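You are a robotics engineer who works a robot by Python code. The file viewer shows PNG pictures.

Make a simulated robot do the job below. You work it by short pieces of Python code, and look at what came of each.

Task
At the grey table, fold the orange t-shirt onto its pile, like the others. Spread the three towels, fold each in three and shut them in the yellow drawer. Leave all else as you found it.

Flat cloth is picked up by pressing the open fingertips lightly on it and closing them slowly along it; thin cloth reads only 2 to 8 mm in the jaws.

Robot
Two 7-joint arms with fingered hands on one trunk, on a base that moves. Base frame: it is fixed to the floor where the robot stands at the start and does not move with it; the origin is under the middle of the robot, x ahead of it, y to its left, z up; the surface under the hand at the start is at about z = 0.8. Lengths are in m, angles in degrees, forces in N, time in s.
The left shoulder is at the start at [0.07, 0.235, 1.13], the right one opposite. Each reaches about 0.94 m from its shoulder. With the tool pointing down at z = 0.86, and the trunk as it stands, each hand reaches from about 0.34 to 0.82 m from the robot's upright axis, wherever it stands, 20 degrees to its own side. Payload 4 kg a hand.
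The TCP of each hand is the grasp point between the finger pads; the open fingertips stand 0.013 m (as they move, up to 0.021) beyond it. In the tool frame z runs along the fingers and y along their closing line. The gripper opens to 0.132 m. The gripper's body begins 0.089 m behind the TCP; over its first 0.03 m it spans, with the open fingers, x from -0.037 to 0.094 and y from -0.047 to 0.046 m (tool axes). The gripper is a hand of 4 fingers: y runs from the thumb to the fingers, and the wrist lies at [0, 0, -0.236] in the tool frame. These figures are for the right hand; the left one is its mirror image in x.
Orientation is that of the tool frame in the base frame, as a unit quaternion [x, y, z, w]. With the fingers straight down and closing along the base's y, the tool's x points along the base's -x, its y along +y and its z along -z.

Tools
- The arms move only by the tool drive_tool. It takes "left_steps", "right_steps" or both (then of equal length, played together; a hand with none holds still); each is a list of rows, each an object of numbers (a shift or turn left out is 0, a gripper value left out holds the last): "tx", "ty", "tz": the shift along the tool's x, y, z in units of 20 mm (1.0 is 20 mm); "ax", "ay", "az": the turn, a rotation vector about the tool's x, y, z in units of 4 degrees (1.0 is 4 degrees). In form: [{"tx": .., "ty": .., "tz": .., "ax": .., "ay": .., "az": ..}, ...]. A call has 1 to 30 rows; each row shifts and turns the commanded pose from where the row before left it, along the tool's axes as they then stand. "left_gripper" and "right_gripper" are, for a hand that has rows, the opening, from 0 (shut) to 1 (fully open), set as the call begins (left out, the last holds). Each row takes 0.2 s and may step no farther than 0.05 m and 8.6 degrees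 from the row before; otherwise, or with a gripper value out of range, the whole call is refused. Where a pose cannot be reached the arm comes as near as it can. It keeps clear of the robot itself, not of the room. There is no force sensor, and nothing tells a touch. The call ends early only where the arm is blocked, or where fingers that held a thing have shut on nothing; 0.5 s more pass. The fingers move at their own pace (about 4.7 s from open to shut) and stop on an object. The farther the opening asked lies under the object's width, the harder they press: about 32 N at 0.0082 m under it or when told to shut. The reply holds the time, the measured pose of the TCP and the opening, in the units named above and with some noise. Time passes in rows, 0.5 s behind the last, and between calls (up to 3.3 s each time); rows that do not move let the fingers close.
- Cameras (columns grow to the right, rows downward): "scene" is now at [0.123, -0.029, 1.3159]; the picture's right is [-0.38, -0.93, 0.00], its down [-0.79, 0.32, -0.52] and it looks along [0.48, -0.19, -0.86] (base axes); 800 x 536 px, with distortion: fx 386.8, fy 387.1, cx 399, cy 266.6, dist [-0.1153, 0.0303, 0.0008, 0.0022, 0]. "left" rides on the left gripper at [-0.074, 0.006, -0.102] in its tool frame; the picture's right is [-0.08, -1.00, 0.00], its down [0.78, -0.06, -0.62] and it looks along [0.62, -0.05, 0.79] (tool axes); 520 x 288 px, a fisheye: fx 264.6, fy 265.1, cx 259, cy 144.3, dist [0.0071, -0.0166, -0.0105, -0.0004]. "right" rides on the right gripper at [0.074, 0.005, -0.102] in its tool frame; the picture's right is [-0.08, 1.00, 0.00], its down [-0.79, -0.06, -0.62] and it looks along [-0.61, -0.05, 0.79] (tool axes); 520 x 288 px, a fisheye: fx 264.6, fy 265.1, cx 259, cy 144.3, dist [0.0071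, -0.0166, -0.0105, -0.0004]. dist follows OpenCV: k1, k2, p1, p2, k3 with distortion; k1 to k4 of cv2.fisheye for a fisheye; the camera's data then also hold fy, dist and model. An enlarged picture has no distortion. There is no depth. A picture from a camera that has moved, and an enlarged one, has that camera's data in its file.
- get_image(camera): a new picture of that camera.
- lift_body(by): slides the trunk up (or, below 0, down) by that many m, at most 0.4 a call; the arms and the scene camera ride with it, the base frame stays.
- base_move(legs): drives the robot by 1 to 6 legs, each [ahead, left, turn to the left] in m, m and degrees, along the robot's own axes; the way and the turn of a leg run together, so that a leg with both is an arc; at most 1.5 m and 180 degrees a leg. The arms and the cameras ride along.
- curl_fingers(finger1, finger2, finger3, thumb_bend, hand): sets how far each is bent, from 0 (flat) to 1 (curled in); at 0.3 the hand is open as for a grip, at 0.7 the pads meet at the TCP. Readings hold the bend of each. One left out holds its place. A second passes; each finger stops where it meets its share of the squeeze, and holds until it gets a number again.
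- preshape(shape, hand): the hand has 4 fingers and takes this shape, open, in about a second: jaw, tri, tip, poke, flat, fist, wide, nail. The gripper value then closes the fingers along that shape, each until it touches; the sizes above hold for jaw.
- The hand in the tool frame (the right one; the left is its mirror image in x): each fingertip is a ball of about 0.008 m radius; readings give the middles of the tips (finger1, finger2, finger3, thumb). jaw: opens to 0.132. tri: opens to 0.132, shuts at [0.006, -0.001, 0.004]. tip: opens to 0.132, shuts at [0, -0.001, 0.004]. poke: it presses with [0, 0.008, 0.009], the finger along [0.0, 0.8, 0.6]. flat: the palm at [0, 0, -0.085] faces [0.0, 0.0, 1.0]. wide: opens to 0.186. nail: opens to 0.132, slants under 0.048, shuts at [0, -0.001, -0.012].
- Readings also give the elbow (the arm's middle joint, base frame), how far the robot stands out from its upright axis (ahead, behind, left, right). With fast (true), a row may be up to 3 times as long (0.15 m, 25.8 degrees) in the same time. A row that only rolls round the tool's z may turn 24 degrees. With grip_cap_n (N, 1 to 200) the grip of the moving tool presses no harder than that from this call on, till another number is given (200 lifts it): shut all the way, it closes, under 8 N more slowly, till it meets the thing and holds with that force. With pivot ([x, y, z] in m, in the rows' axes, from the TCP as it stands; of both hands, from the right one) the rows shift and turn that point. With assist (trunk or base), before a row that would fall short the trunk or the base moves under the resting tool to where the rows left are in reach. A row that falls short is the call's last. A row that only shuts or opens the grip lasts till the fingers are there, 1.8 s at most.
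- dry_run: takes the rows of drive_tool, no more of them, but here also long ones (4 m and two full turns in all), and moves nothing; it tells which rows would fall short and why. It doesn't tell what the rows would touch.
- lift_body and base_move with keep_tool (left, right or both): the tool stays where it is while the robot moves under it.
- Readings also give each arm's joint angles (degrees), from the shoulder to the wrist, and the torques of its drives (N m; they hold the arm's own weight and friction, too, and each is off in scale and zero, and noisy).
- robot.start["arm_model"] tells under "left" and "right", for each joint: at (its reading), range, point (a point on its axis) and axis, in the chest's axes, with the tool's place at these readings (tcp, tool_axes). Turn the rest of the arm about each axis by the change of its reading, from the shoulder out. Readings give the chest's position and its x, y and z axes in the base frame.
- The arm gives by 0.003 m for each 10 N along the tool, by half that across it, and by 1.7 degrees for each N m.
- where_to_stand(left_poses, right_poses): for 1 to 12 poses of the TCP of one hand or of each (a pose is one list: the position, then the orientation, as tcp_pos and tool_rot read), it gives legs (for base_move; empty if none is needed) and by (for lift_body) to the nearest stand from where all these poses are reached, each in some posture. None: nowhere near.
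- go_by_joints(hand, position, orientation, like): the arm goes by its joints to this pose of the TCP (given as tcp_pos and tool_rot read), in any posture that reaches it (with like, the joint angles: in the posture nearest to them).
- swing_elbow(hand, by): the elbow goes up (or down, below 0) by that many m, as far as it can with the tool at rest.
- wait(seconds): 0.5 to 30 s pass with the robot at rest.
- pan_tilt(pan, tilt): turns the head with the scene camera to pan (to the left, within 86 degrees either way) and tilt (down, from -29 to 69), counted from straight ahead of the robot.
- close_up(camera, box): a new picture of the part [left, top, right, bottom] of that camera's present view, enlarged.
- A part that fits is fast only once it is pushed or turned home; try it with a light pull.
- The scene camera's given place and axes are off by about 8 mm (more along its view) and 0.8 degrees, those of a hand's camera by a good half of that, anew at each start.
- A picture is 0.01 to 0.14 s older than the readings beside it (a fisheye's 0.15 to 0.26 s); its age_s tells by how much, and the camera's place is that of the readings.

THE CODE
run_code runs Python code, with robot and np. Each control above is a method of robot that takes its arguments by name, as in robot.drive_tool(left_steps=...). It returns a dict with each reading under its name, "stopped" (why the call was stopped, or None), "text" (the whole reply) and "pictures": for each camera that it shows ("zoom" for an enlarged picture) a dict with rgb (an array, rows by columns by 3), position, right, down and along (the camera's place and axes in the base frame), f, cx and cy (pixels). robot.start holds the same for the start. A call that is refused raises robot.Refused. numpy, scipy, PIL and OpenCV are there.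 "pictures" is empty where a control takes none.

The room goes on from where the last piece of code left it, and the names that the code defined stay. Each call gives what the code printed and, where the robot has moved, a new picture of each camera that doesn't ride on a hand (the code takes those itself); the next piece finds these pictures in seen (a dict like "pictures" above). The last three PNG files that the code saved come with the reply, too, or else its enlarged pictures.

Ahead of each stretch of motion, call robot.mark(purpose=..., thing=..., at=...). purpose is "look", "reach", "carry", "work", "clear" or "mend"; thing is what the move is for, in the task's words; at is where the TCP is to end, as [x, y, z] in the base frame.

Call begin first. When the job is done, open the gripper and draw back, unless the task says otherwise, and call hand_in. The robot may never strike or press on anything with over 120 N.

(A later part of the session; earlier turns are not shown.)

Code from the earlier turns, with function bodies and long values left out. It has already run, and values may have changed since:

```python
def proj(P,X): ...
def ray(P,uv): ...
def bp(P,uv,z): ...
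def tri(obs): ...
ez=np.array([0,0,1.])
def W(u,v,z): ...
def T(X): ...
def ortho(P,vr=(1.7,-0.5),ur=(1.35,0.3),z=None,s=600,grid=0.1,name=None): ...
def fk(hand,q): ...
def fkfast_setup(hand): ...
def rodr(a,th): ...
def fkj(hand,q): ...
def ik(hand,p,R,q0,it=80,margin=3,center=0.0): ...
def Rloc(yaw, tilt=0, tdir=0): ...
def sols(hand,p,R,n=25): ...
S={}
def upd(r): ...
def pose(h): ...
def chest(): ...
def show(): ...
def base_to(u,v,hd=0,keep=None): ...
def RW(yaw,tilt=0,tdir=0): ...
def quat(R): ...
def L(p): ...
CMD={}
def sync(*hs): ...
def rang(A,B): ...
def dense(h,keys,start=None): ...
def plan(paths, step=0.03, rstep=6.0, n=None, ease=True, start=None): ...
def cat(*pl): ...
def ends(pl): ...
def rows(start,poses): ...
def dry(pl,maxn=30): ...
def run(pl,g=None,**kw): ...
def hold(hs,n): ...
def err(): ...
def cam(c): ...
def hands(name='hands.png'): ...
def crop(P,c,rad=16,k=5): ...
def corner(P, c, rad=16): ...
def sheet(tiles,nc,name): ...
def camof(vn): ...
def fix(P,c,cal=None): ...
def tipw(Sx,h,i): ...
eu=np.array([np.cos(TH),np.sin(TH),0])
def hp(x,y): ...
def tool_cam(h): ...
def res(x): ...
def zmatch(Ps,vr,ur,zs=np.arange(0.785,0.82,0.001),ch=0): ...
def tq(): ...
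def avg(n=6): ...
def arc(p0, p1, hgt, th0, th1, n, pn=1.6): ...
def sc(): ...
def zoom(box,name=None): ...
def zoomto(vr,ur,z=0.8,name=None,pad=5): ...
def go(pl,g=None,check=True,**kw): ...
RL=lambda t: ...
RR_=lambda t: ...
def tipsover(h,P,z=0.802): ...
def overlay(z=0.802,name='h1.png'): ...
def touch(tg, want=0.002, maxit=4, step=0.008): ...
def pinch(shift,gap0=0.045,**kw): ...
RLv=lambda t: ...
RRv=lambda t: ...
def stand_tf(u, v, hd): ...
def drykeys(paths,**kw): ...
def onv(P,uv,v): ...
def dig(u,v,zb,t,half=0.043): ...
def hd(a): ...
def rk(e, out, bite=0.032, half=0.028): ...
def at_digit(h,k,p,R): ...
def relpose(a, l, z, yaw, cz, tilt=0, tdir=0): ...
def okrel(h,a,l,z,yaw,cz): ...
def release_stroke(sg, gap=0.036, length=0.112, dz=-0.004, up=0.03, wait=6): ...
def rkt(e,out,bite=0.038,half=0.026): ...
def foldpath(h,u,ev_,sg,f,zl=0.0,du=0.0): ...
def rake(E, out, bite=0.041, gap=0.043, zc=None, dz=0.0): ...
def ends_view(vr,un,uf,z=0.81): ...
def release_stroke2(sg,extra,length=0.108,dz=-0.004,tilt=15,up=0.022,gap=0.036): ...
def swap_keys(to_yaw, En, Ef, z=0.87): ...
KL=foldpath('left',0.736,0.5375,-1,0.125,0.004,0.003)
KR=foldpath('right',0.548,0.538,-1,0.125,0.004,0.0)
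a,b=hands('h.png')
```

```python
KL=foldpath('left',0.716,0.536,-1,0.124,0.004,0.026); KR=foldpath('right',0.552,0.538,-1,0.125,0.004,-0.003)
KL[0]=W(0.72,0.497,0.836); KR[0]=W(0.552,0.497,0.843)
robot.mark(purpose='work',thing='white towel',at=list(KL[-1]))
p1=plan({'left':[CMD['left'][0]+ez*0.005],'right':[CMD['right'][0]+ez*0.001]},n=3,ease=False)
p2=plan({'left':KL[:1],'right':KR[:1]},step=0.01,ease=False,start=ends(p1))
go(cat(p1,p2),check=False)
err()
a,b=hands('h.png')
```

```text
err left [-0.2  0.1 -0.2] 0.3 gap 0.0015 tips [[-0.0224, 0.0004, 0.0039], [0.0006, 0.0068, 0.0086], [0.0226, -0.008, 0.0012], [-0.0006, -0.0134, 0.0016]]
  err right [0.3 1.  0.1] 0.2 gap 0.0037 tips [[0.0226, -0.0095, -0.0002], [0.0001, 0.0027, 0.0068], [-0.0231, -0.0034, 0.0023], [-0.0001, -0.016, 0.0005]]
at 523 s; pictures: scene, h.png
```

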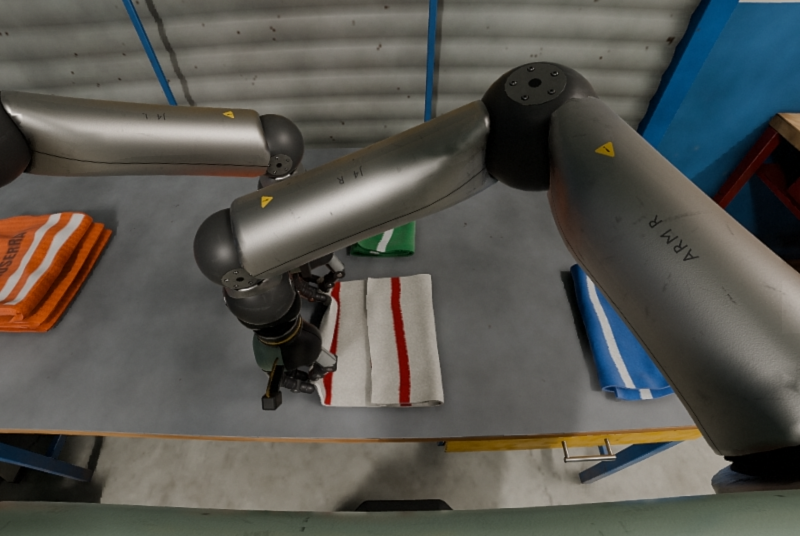

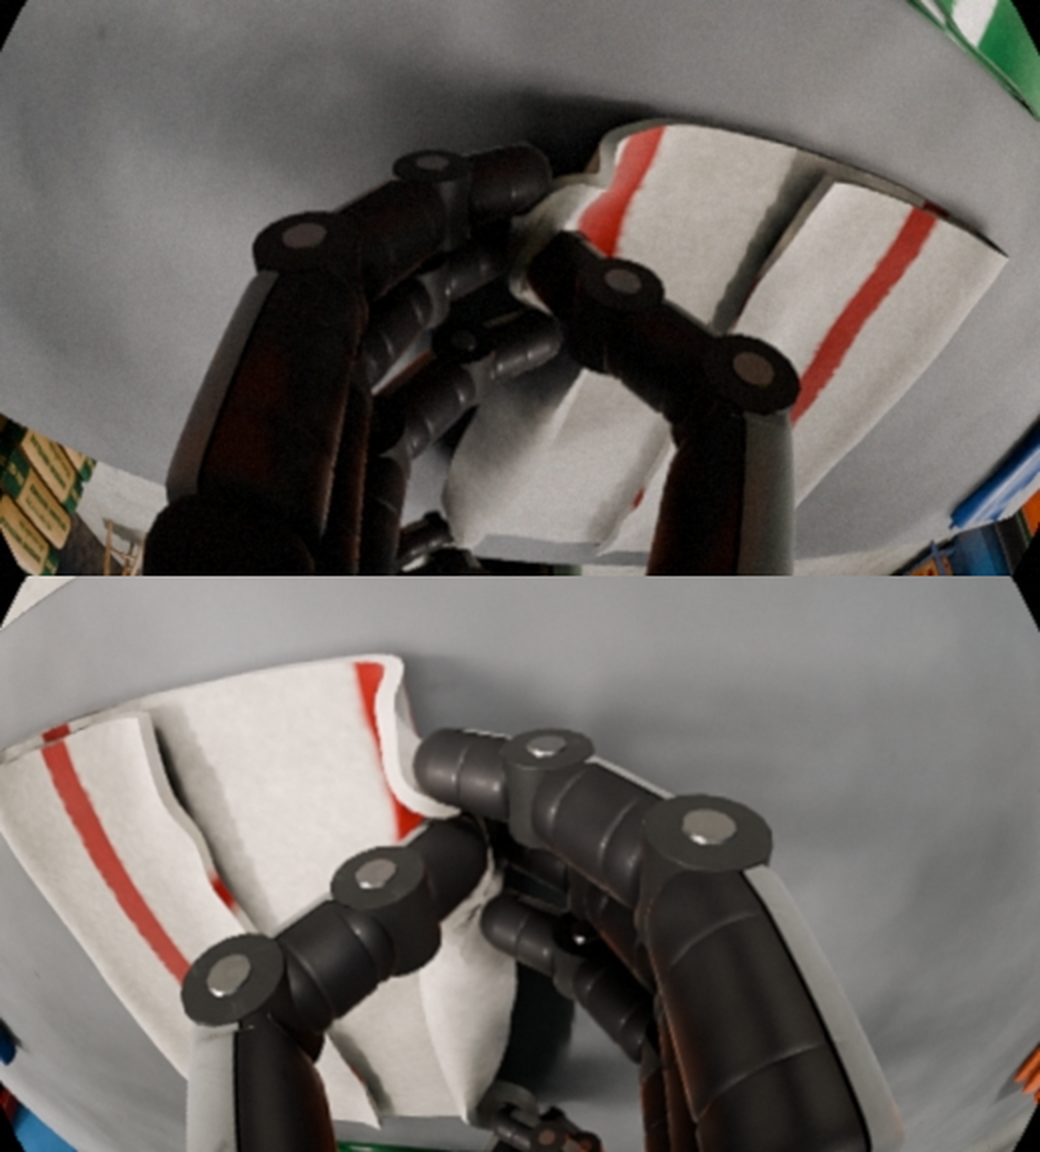

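```python
KL=[(k,RW(y)) for k,y in zip(KL[1:],[96,93,91,90])]
go(plan({'left':KL,'right':KR[1:]},step=0.017))
err()
Ps=ends_view((0.47,0.25),0.513,0.772)
```

```text
err left [-1.4 -0.4 -1.4] 0.5 gap 0.0015 tips [[-0.0224, 0.0004, 0.0039], [0.0006, 0.0068, 0.0086], [0.0238, -0.007, 0.0022], [-0.0006, -0.0134, 0.0016]]
  err right [1.5 0.  0.1] 0.3 gap 0.0037 tips [[0.0226, -0.0095, -0.0002], [0.0001, 0.0027, 0.0068], [-0.0231, -0.0034, 0.0023], [-0.0001, -0.016, 0.0005]]
at 525 s; pictures: scene, h.png, o1.png
```

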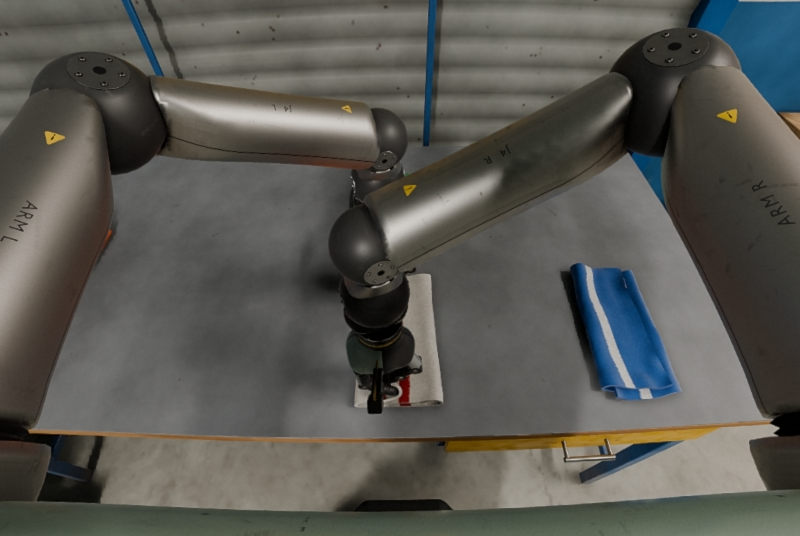

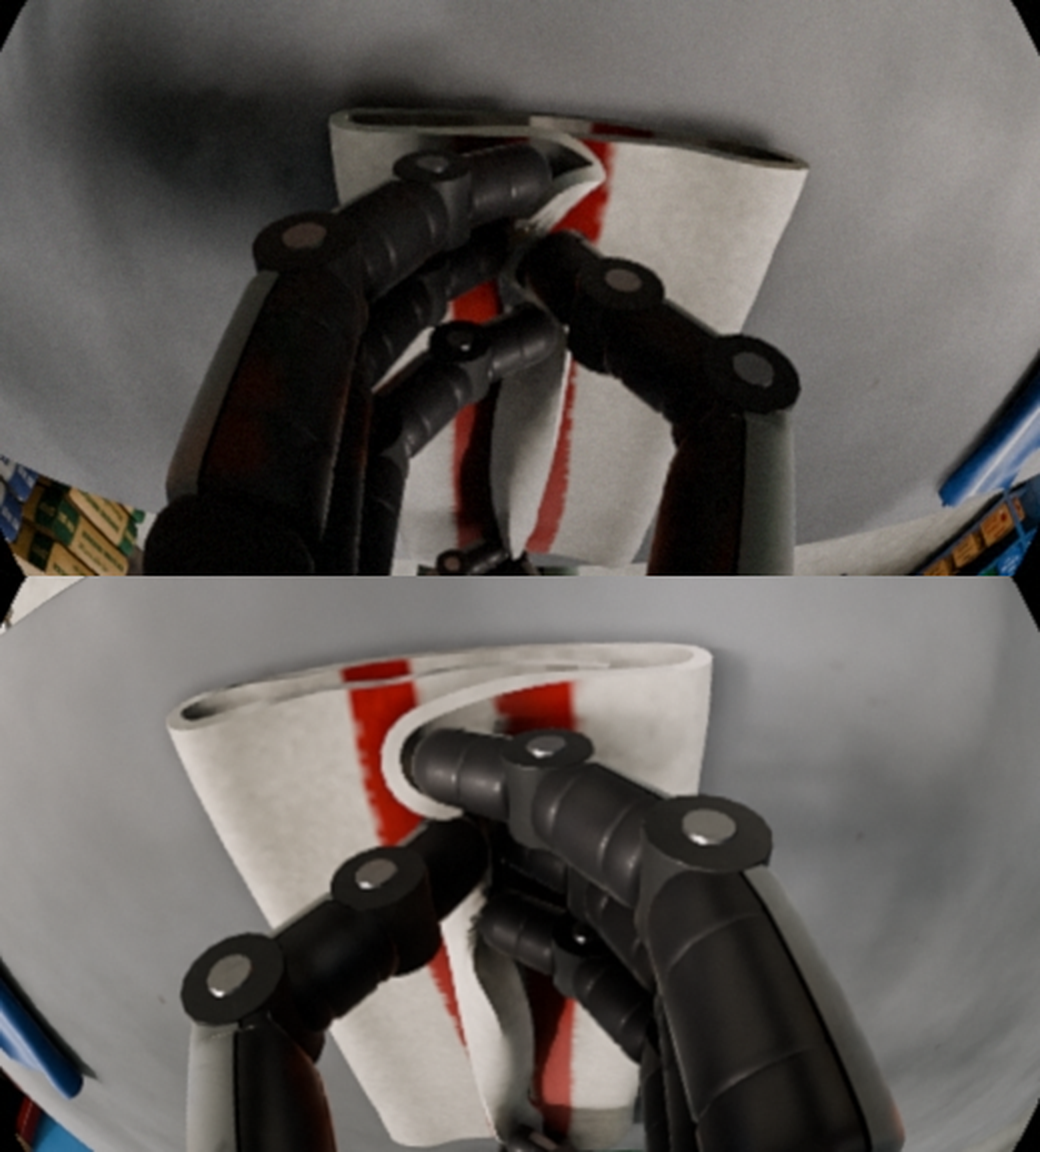

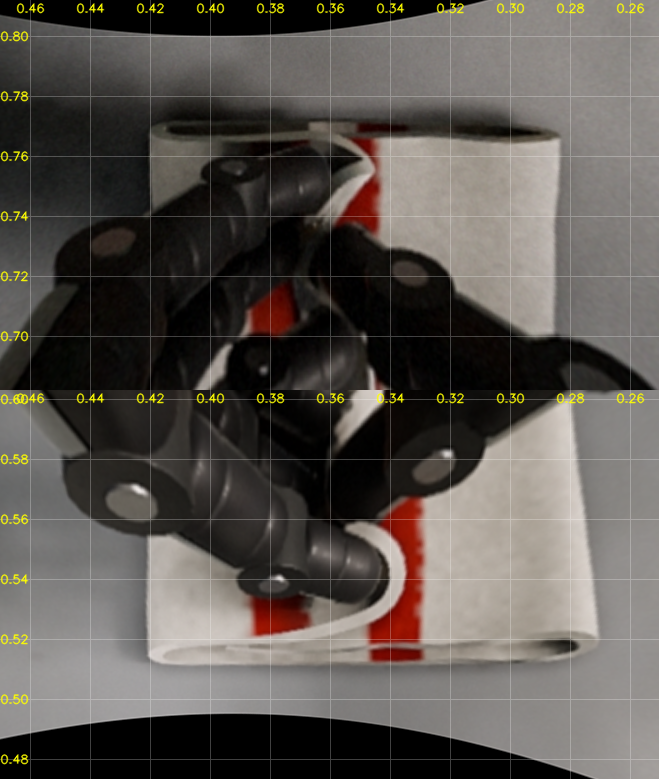

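```python
robot.mark(purpose='work',thing='white towel',at=list(W(0.74,0.25,0.865)))
release_stroke2(-1,{'left':0.013,'right':0.024},length=0.108,dz=-0.001,tilt=12)
show()
Ps=ends_view((0.47,0.23),0.513,0.772,0.812)
Z=zoomto((0.2,0.48),(0.48,0.80),0.805,'z.png',3)
```

```text
t 530.5 base uv [0.1854 0.3437] hd 0.3 chest z 1.2183 out [0.66, 0.29, 0.3, 0.36]
  left [0.7416 0.2501 0.8598] y [-0.    0.98 -0.21] z [-0.   -0.21 -0.98] gap 0.0363 q [98.0, 0.1, -113.0, 74.6, -57.7, 16.4, -101.7] elb [0.6  0.55 1.25]
  right [0.5481 0.2397 0.863 ] y [-0.    0.98 -0.21] z [-0.   -0.21 -0.98] gap 0.0353 q [107.8, 12.3, -118.1, 125.4, -71.8, 4.7, 108.6] elb [0.59 0.06 1.31]
at 531 s; pictures: scene, h.png, o1.png, z.png
```

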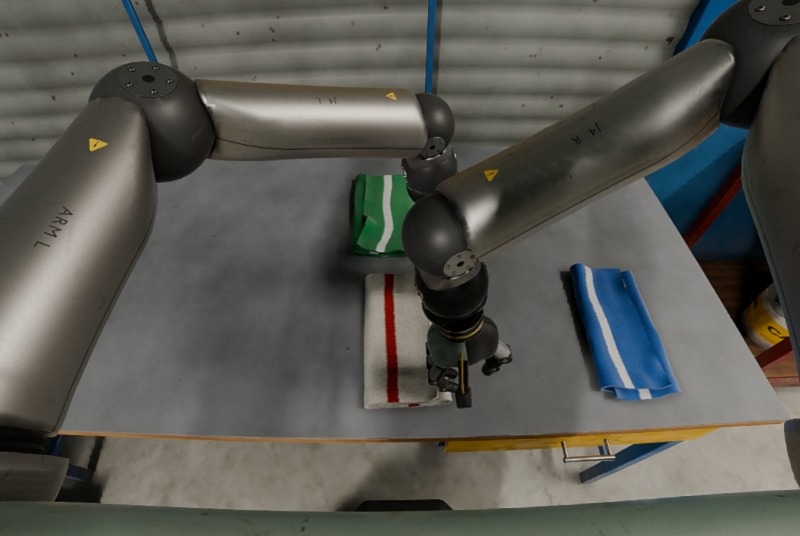

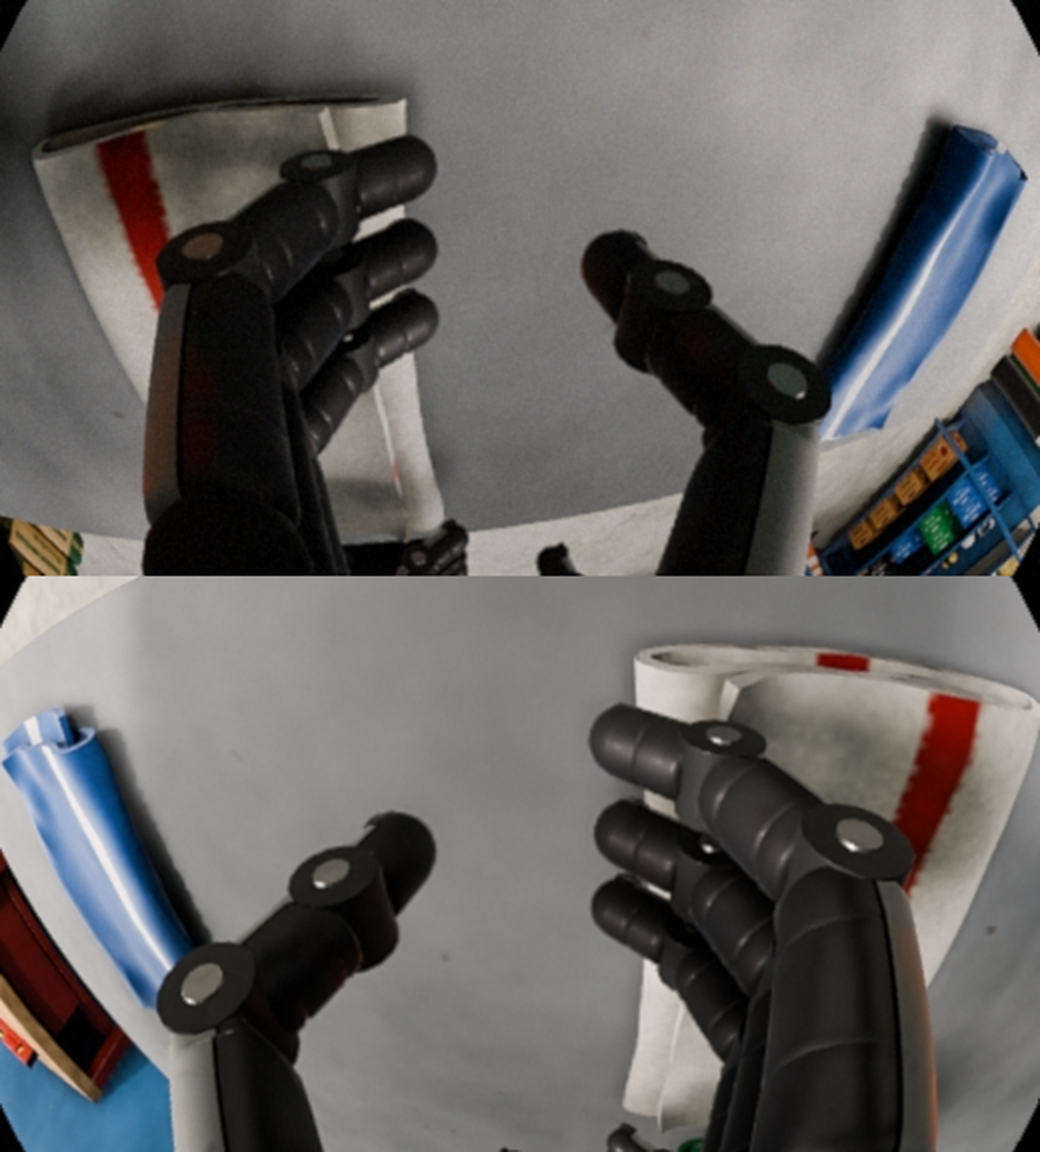

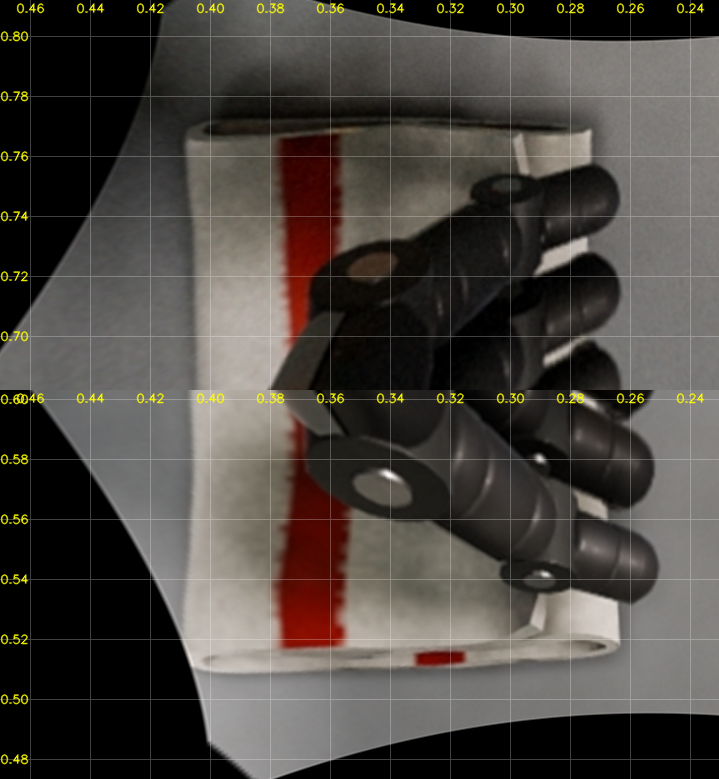

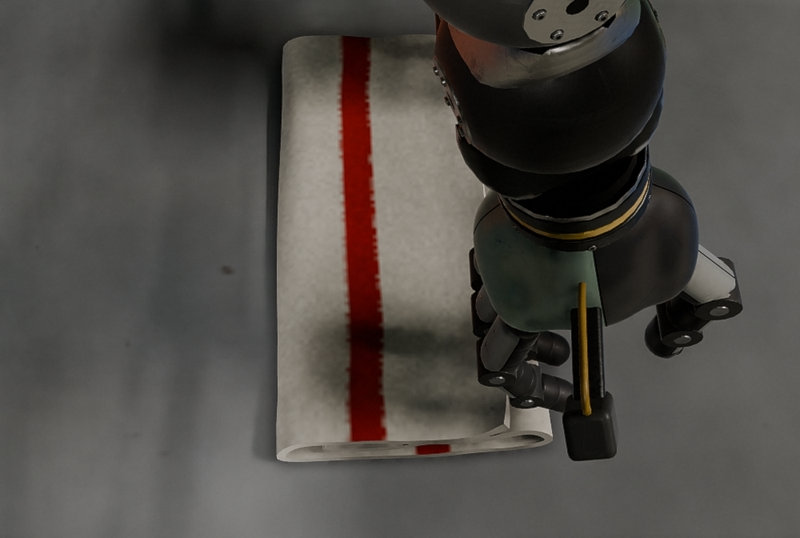

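```python
ZD1=zoom([540,415,640,482],'zd1.png')
ZD1w=zoom([425,385,735,510],'zd1w.png')
```

```text
at 531 s; pictures: zd1.png, zd1w.png
```

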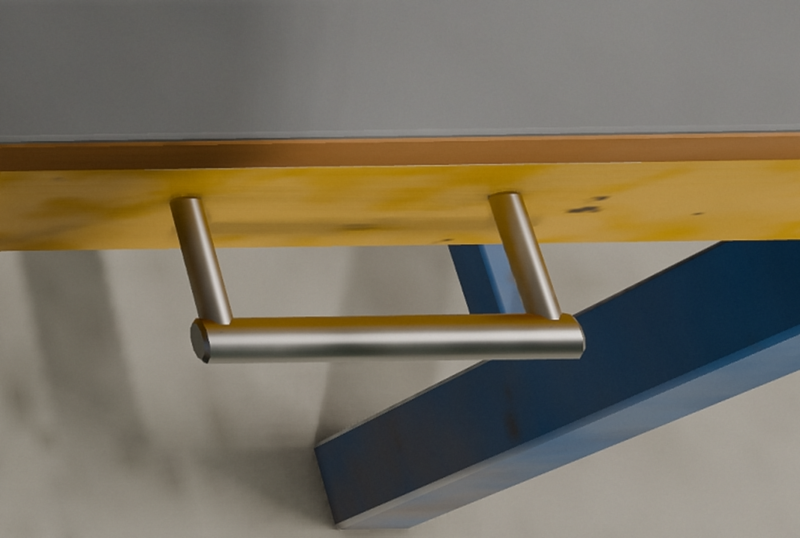

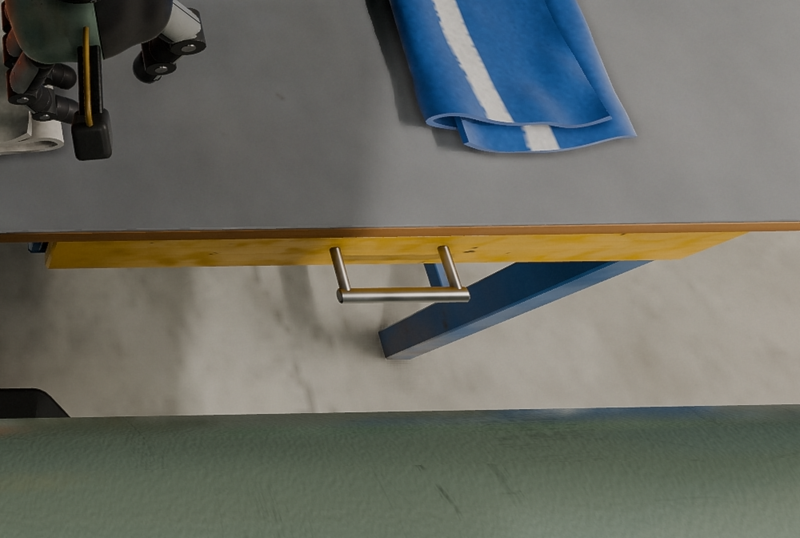

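```python
robot.mark(purpose='reach',thing='yellow drawer',at=list(W(0.44,0.0,0.71)))
go(plan({'left':[W(0.73,0.27,0.90),(W(0.70,0.60,0.93),RW(100))],'right':[W(0.55,0.245,0.895),(W(0.61,0.30,0.91),RW(110))]},step=0.04),g={'left':0.05,'right':0.05})
r=base_to(0.265,0.47,-90); print(r['stopped']); sync('left','right'); show()
Z=zoomto((-0.25,0.25),(0.38,0.52),0.71,'z.png',10)
a,b=hands('h.png')
```

```text
None
t 538.1 base uv [0.2586 0.4672] hd -89.7 chest z 1.2173 out [0.62, 0.29, 0.54, 0.37]
  left [ 0.5195 -0.0491  0.9286] y [ 0.98  0.17 -0.  ] z [-0.  0. -1.] gap 0.0496 q [115.5, 43.2, -121.5, 106.6, -71.9, 13.7, -109.7] elb [0.72 0.15 1.32]
  right [0.2204 0.04   0.9094] y [ 0.94  0.34 -0.  ] z [ 0. -0. -1.] gap 0.049 q [113.6, 15.6, -115.7, 116.8, -63.0, 11.7, 79.3] elb [-0.04  0.08  1.34]
at 538 s; pictures: scene, z.png, h.png
```

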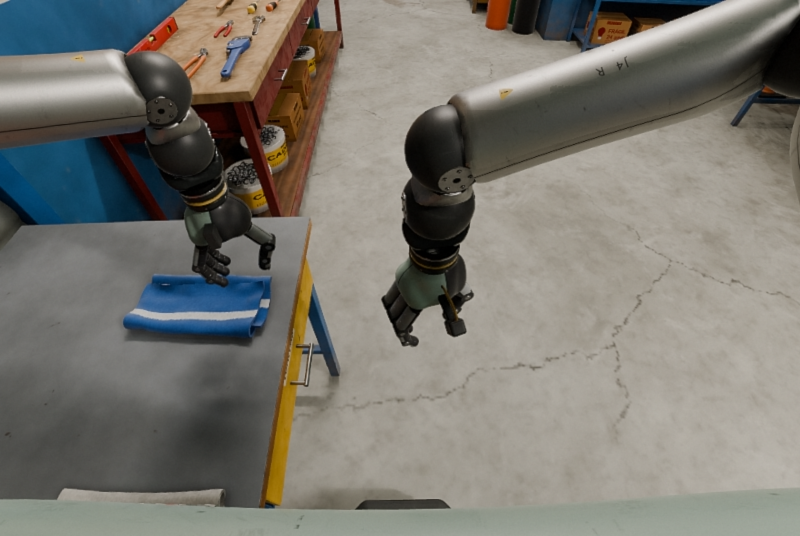

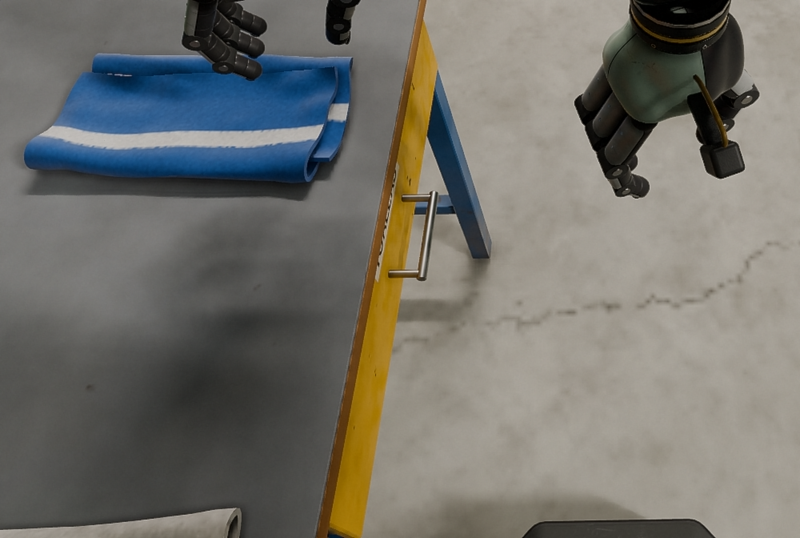

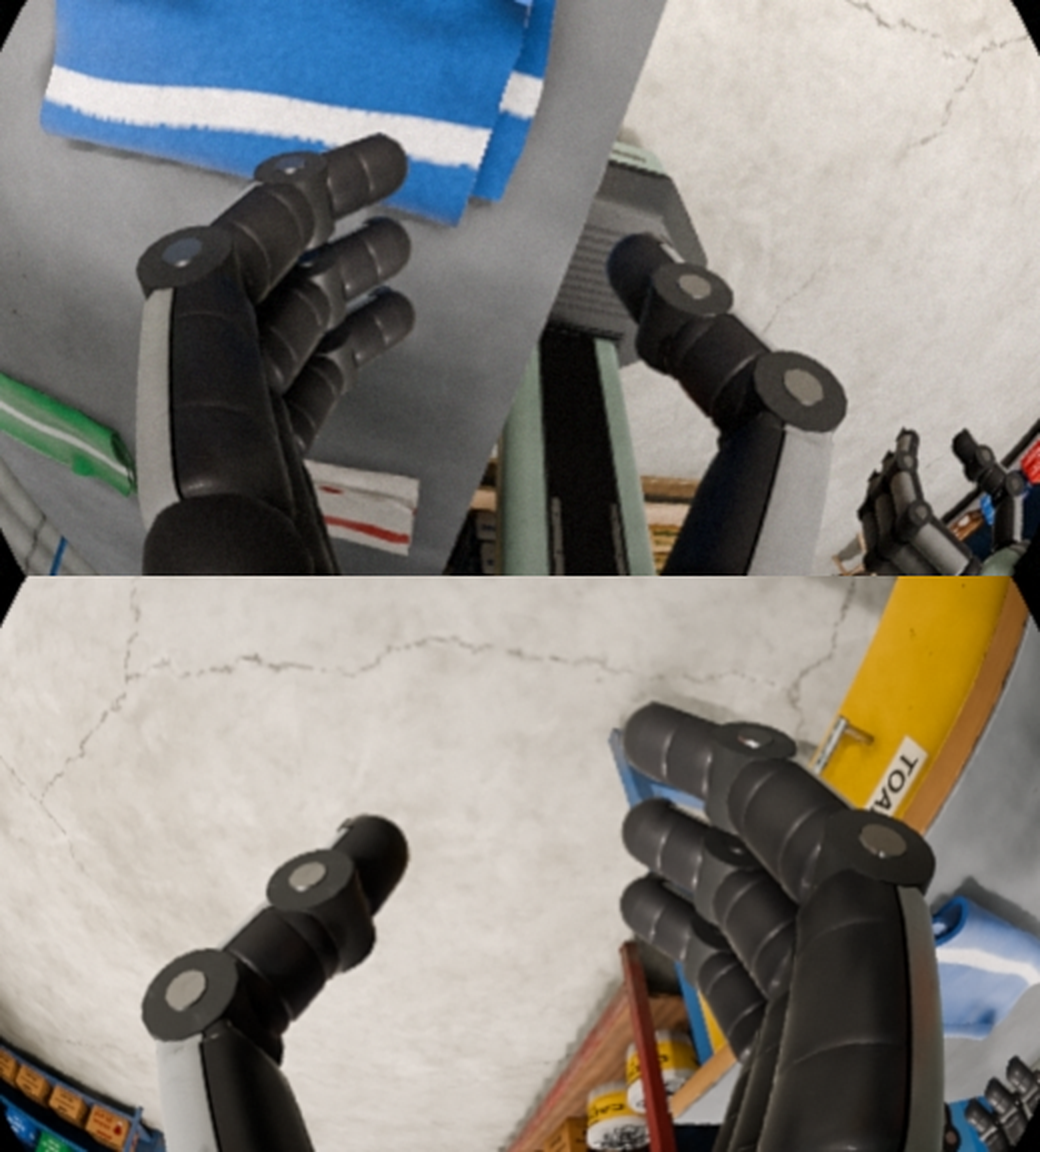

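```python
ZD2=zoom([262,330,352,400],'zd2.png'); print(ZD2['rgb'].shape)
Zs=Z; b_=fix(b,'right')
```

```text
(538, 800, 3)
at 538 s; pictures: zd2.png
```

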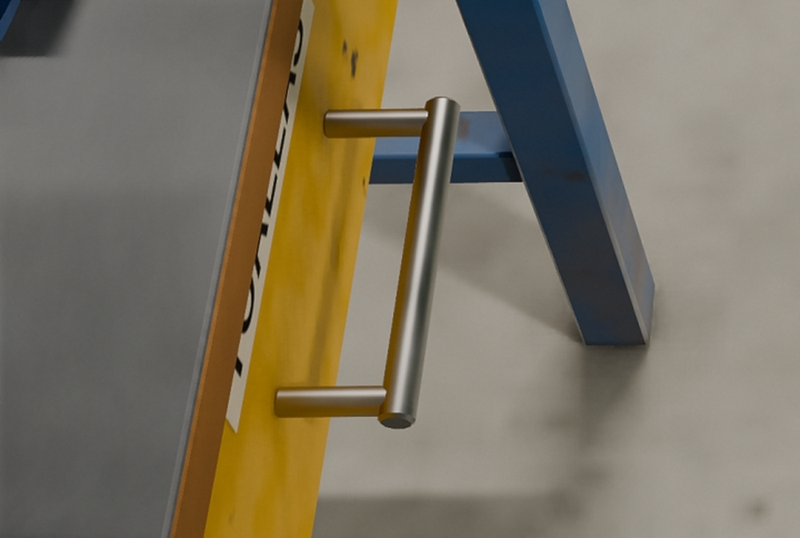

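```python
for nm,p,q in [('bar L end',(199,342),(397,421)),('bar R end',(577,336),(443,105)),('post L foot',(186,204),(278,402)),('post R foot',(505,200),(326,124))]:
    X,e=tri([(ZD1,[p]),(ZD2,[q])]); print(nm,T(X),np.round(e,4))
X,e=tri([(ZD1,[(199,342)]),(ZD2,[(397,421)]),(b_,[hp(843,720)])]); print('L end 3',T(X),np.round(e,4))
X,e=tri([(ZD1,[(186,204)]),(ZD2,[(278,402)]),(b_,[hp(871,740)])]); print('L foot 3',T(X),np.round(e,4))
def onu(P,uv,u):
    d=ray(P,[uv])[0]; o=np.asarray(P['position']); return T(o+d*(u-o@eu)/(d@eu))
for nm,p in [('bottom L',(50,268)),('bottom R',(683,258))]: print(nm,onu(ZD1w,p,0.485))
for nm,p in [('bottom L',(362,538)),('bottom R',(438,68))]: print(nm,onu(Zs,p,0.485))
```

```text
bar L end [0.4433 0.0665 0.7142] [0.0004 0.0004]
bar R end [ 0.4432 -0.022   0.7158] [0.0002 0.0002]
post L foot [0.4713 0.0653 0.7249] [0.0003 0.0003]
post R foot [ 0.4706 -0.0099  0.7281] [0.0002 0.0002]
L end 3 [0.4459 0.0618 0.7022] [0.0006 0.0006 0.0001]
L foot 3 [0.4763 0.0579 0.7053] [0.0005 0.0011 0.0008]
bottom L [0.485  0.2584 0.6155]
bottom R [ 0.485  -0.2538  0.6237]
bottom L [0.485  0.2615 0.6235]
bottom R [ 0.485  -0.2438  0.6258]
at 538 s; pictures: none, as the robot has not moved
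```

```python
for P_,p in [(ZD1,(199,342)),(ZD1,(577,336)),(ZD2,(397,421)),(ZD2,(443,105))]: print(T(bp(P_,[p],0.703)[0]))
RH=RW(0,78,0)
K={'right':[(W(0.29,0.03,0.82),RW(10,35,0)),(W(0.36,0.018,0.735),RW(0,70,0)),(W(0.405,0.016,0.712),RH)]}
print(drykeys({'right':K['right']+[(W(0.452,0.016,0.703),RH),(W(0.10,0.016,0.703),RH)]},step=0.035,rstep=8))
```

```text
[0.4453 0.0625 0.703 ]
[ 0.4456 -0.0289  0.703 ]
[0.4462 0.0617 0.703 ]
[ 0.4465 -0.0283  0.703 ]
every row is in reach
at 538 s; pictures: scene
```

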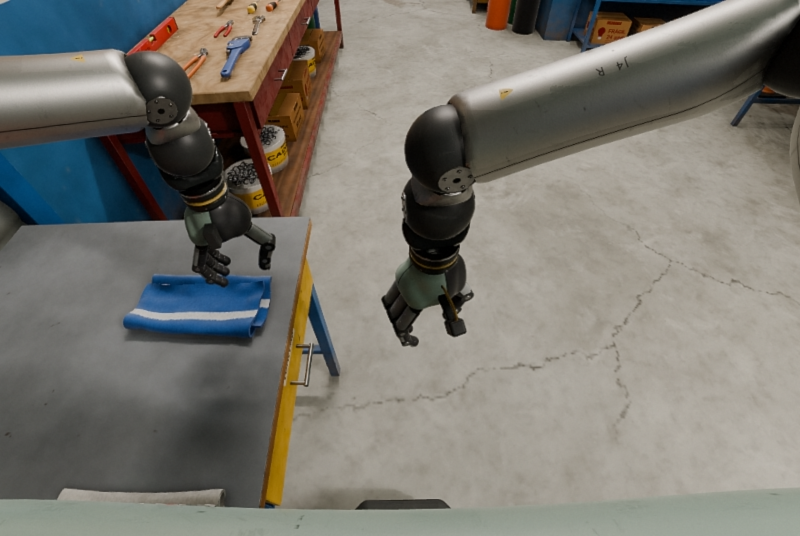

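```python
robot.mark(purpose='reach',thing='yellow drawer',at=list(W(0.452,0.017,0.703)))
go(plan(K,step=0.035,rstep=8),g={'right':0.04}); show()
a,b=hands('h.png'); b2=fix(b,'right')
Z=zoomto((-0.06,0.10),(0.36,0.50),0.703,'z.png',10)
```

```text
t 541.1 base uv [0.2585 0.4671] hd -89.7 chest z 1.2178 out [0.62, 0.29, 0.54, 0.41]
  left [ 0.5196 -0.0486  0.9289] y [ 0.98  0.17 -0.  ] z [-0.  0. -1.] gap 0.0496 q [115.5, 43.2, -121.5, 106.6, -71.9, 13.7, -109.7] elb [0.72 0.15 1.32]
  right [0.4054 0.0163 0.7121] y [ 0.21 -0.01  0.98] z [ 0.98  0.   -0.21] gap 0.0391 q [49.4, 21.0, -108.2, 71.1, 10.4, 31.6, 50.2] elb [-0.07  0.15  0.99]
at 541 s; pictures: scene, h.png, z.png
```

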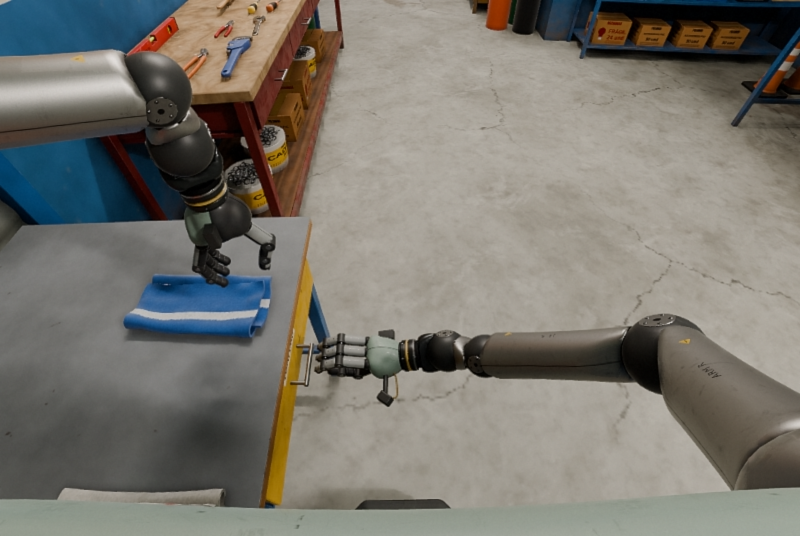

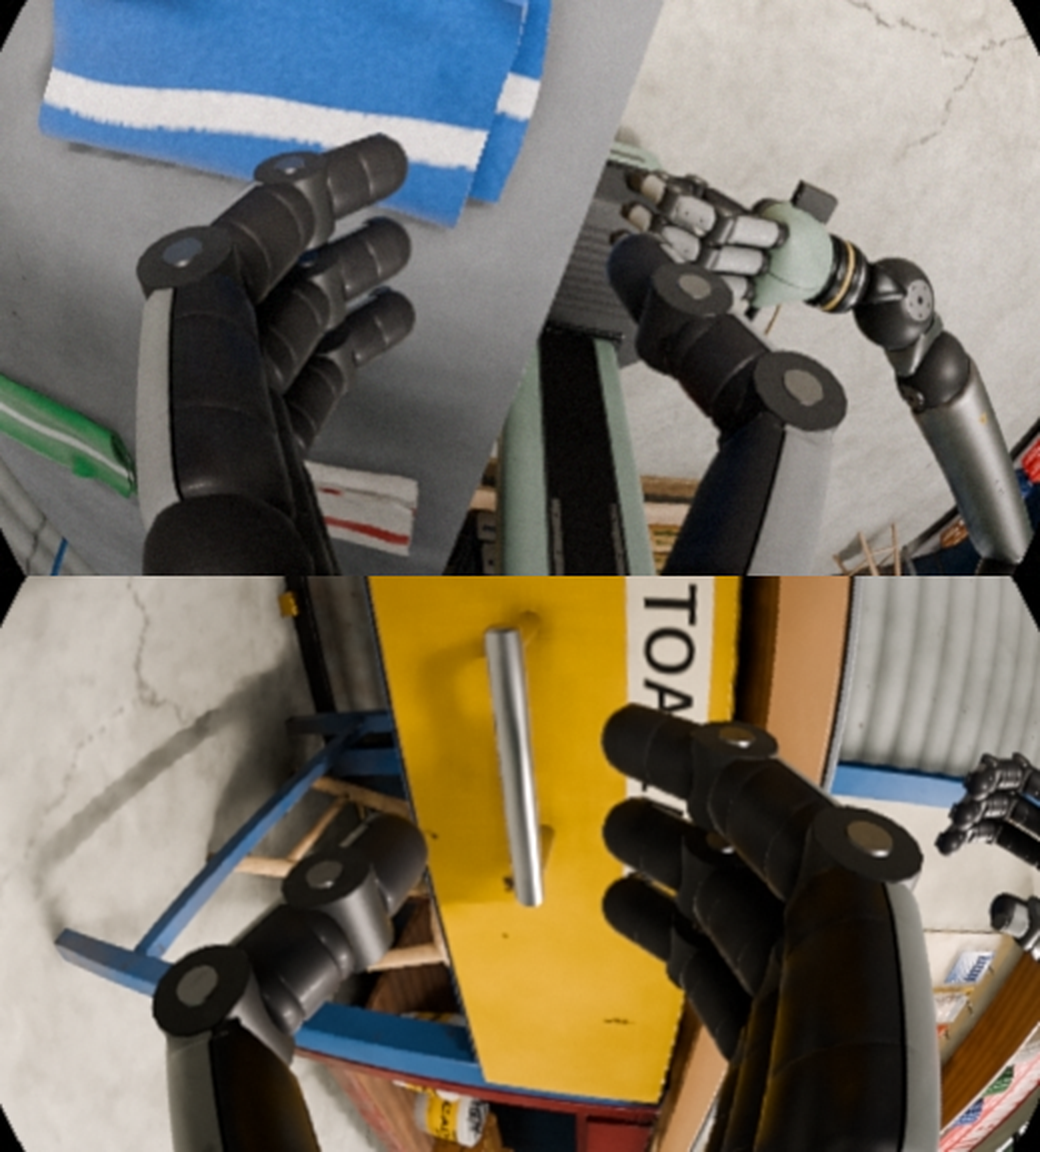

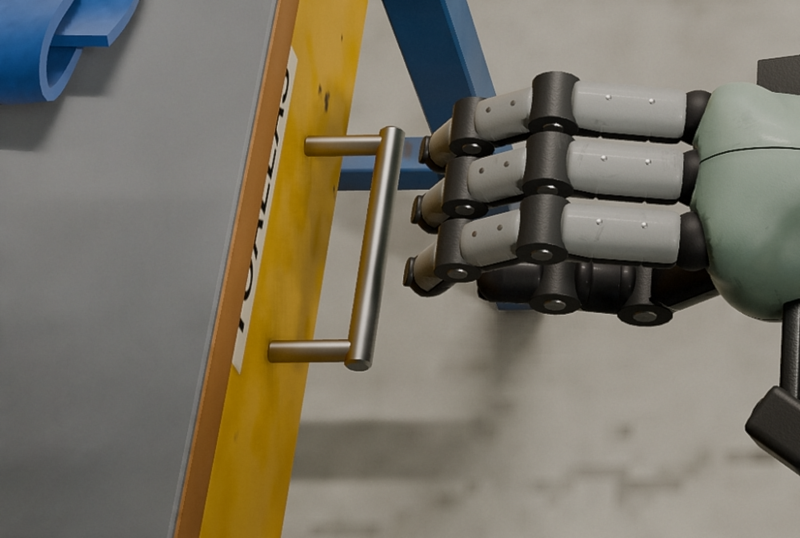

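```python
for nm,p,q in [('L end',(397,421),(502,632)),('R end',(443,105),(531,903)),('L foot',(278,402),(527,623))]:
    X,e=tri([(ZD2,[p]),(b2,[hp(*q)])]); print(nm,T(X),np.round(e,4))
for nm,q in [('front top',(738,640)),('front bottom',(385,660)),('top R',(661,1100)),('bottom R',(485,1080))]: print(nm,onu(b2,hp(*q),0.477))
print({k:v for k,v in S.items() if 'torq' in k})
```

```text
L end [0.446  0.0588 0.7036] [0.0029 0.0029]
R end [ 0.444  -0.0295  0.706 ] [0.0031 0.0031]
L foot [0.4777 0.0541 0.7037] [0.0023 0.0023]
front top [0.477  0.0484 0.7699]
front bottom [0.477  0.0423 0.6538]
top R [ 0.477  -0.225   0.7718]
bottom R [ 0.477  -0.2256  0.6561]
{'left_joint torques': [25.08, -2.29, 9.26, -2.75, 0.33, 0.15, -0.1], 'right_joint torques': [15.52, -2.15, 5.55, 3.07, 1.84, 0.77, 0.17]}
at 541 s; pictures: none, as the robot has not moved
```

```python
print(onu(b2,hp(502,632),0.446),onu(b2,hp(531,903),0.446))
go(plan({'right':[(W(0.453,0.013,0.7025),RH)]},step=0.012),check=False)
go({'right':[CMD['right']]*4},g={'right':0},check=False,grip_cap_n=25)
err(); a,b=hands('h.png')
```

```text
[0.446  0.056  0.7045] [ 0.446  -0.0354  0.7057]
  err left [ 1.   0.2 -0.1] 0.0 gap 0.0496 tips [[-0.0223, 0.0326, 0.0046], [-0.0002, 0.0327, 0.0048], [0.023, 0.0327, 0.0057], [0.0003, -0.0338, 0.0038]]
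  err right [ 0.4  0.9 -1.5] 0.4 gap 0.0 tips [[0.0235, -0.0055, 0.0012], [-0.0004, 0.0075, 0.0063], [-0.0233, -0.0047, 0.0001], [-0.0008, -0.0043, 0.001]]
at 546 s; pictures: scene, h.png
```

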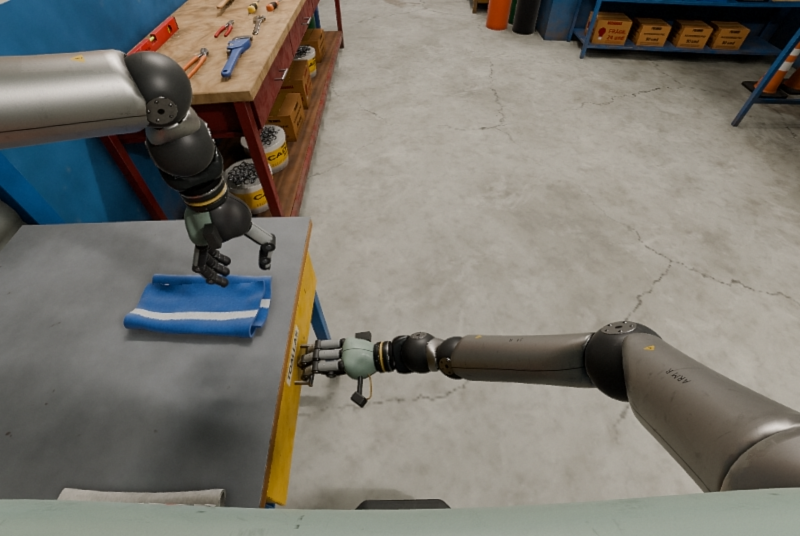

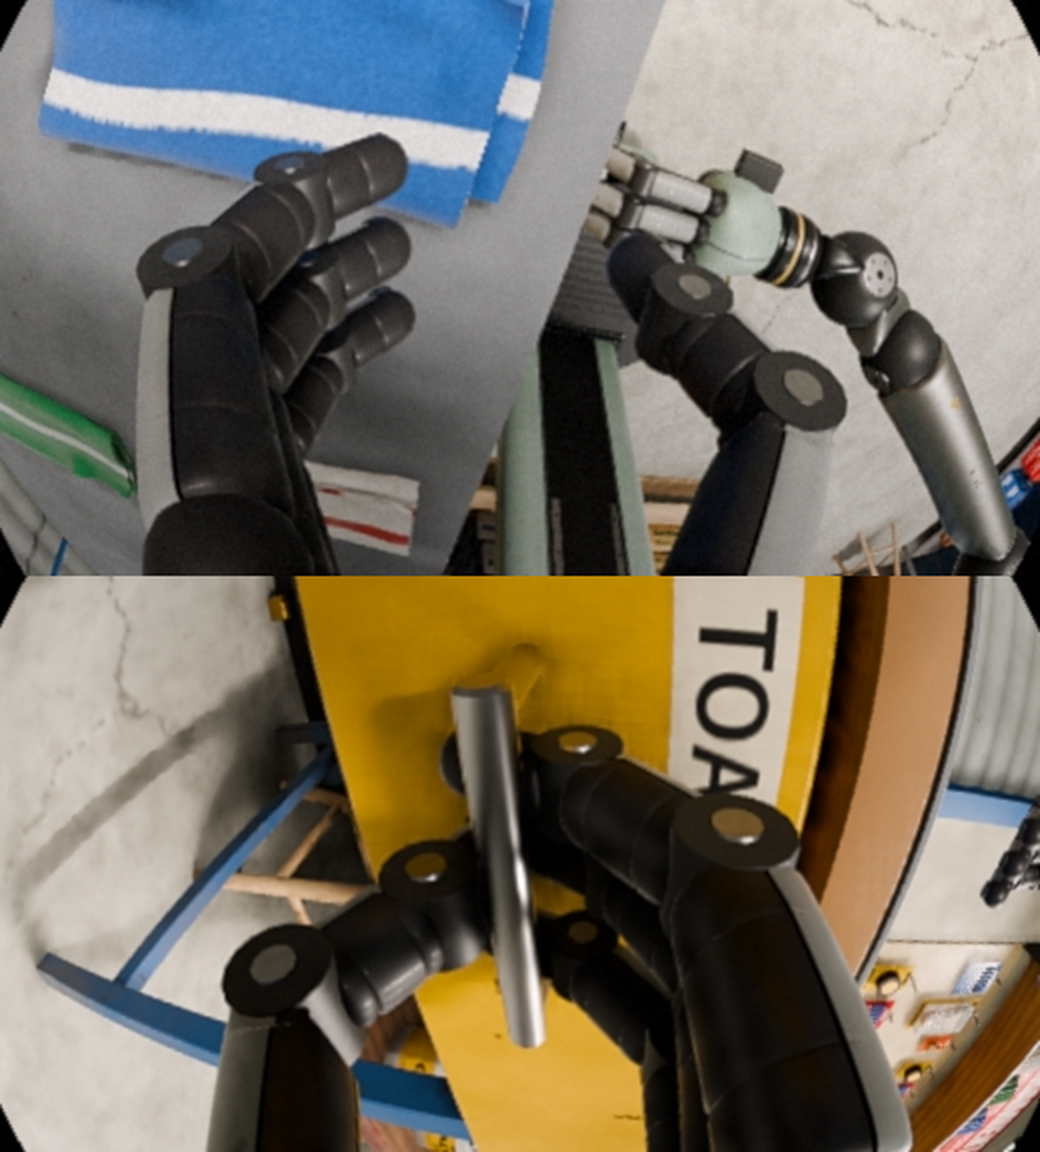

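```python
robot.mark(purpose='work',thing='yellow drawer',at=list(W(0.18,0.013,0.7025)))
p1=plan({'right':[(W(0.433,0.013,0.7025),RH)]},step=0.007,ease=False)
r=go(p1,check=False); err(); print(S['right_joint torques'])
if np.linalg.norm(pose('right')[0]-CMD['right'][0])<0.008:
    r=go(plan({'right':[(W(0.27,0.013,0.7025),RH)]},step=0.018),check=False); err(); print(S['right_joint torques'])
a,b=hands('h.png')
```

```text
err left [ 0.8  0.3 -0.2] 0.0 gap 0.0496 tips [[-0.0223, 0.0326, 0.0046], [-0.0002, 0.0327, 0.0048], [0.023, 0.0327, 0.0057], [0.0003, -0.0338, 0.0038]]
  err right [ 0.5  1.  -1.5] 0.4 gap 0.0 tips [[0.0235, -0.0055, 0.0012], [-0.0004, 0.0075, 0.0063], [-0.0228, -0.0063, 0.0012], [-0.0008, -0.0043, 0.001]]
[17.94, -2.55, 6.97, 3.08, 2.78, 1.2, 0.16]
  err left [-0.   0.3  0. ] 0.0 gap 0.0496 tips [[-0.0223, 0.0326, 0.0046], [-0.0002, 0.0327, 0.0048], [0.023, 0.0327, 0.0057], [0.0003, -0.0338, 0.0038]]
  err right [ 0.6  0.4 -1.4] 0.4 gap 0.0 tips [[0.0235, -0.0055, 0.0012], [-0.0004, 0.0075, 0.0063], [-0.0228, -0.0063, 0.0012], [-0.0008, -0.0043, 0.001]]
[16.77, 2.78, 6.72, 2.18, 2.45, 1.25, 0.13]
at 549 s; pictures: scene, h.png
```

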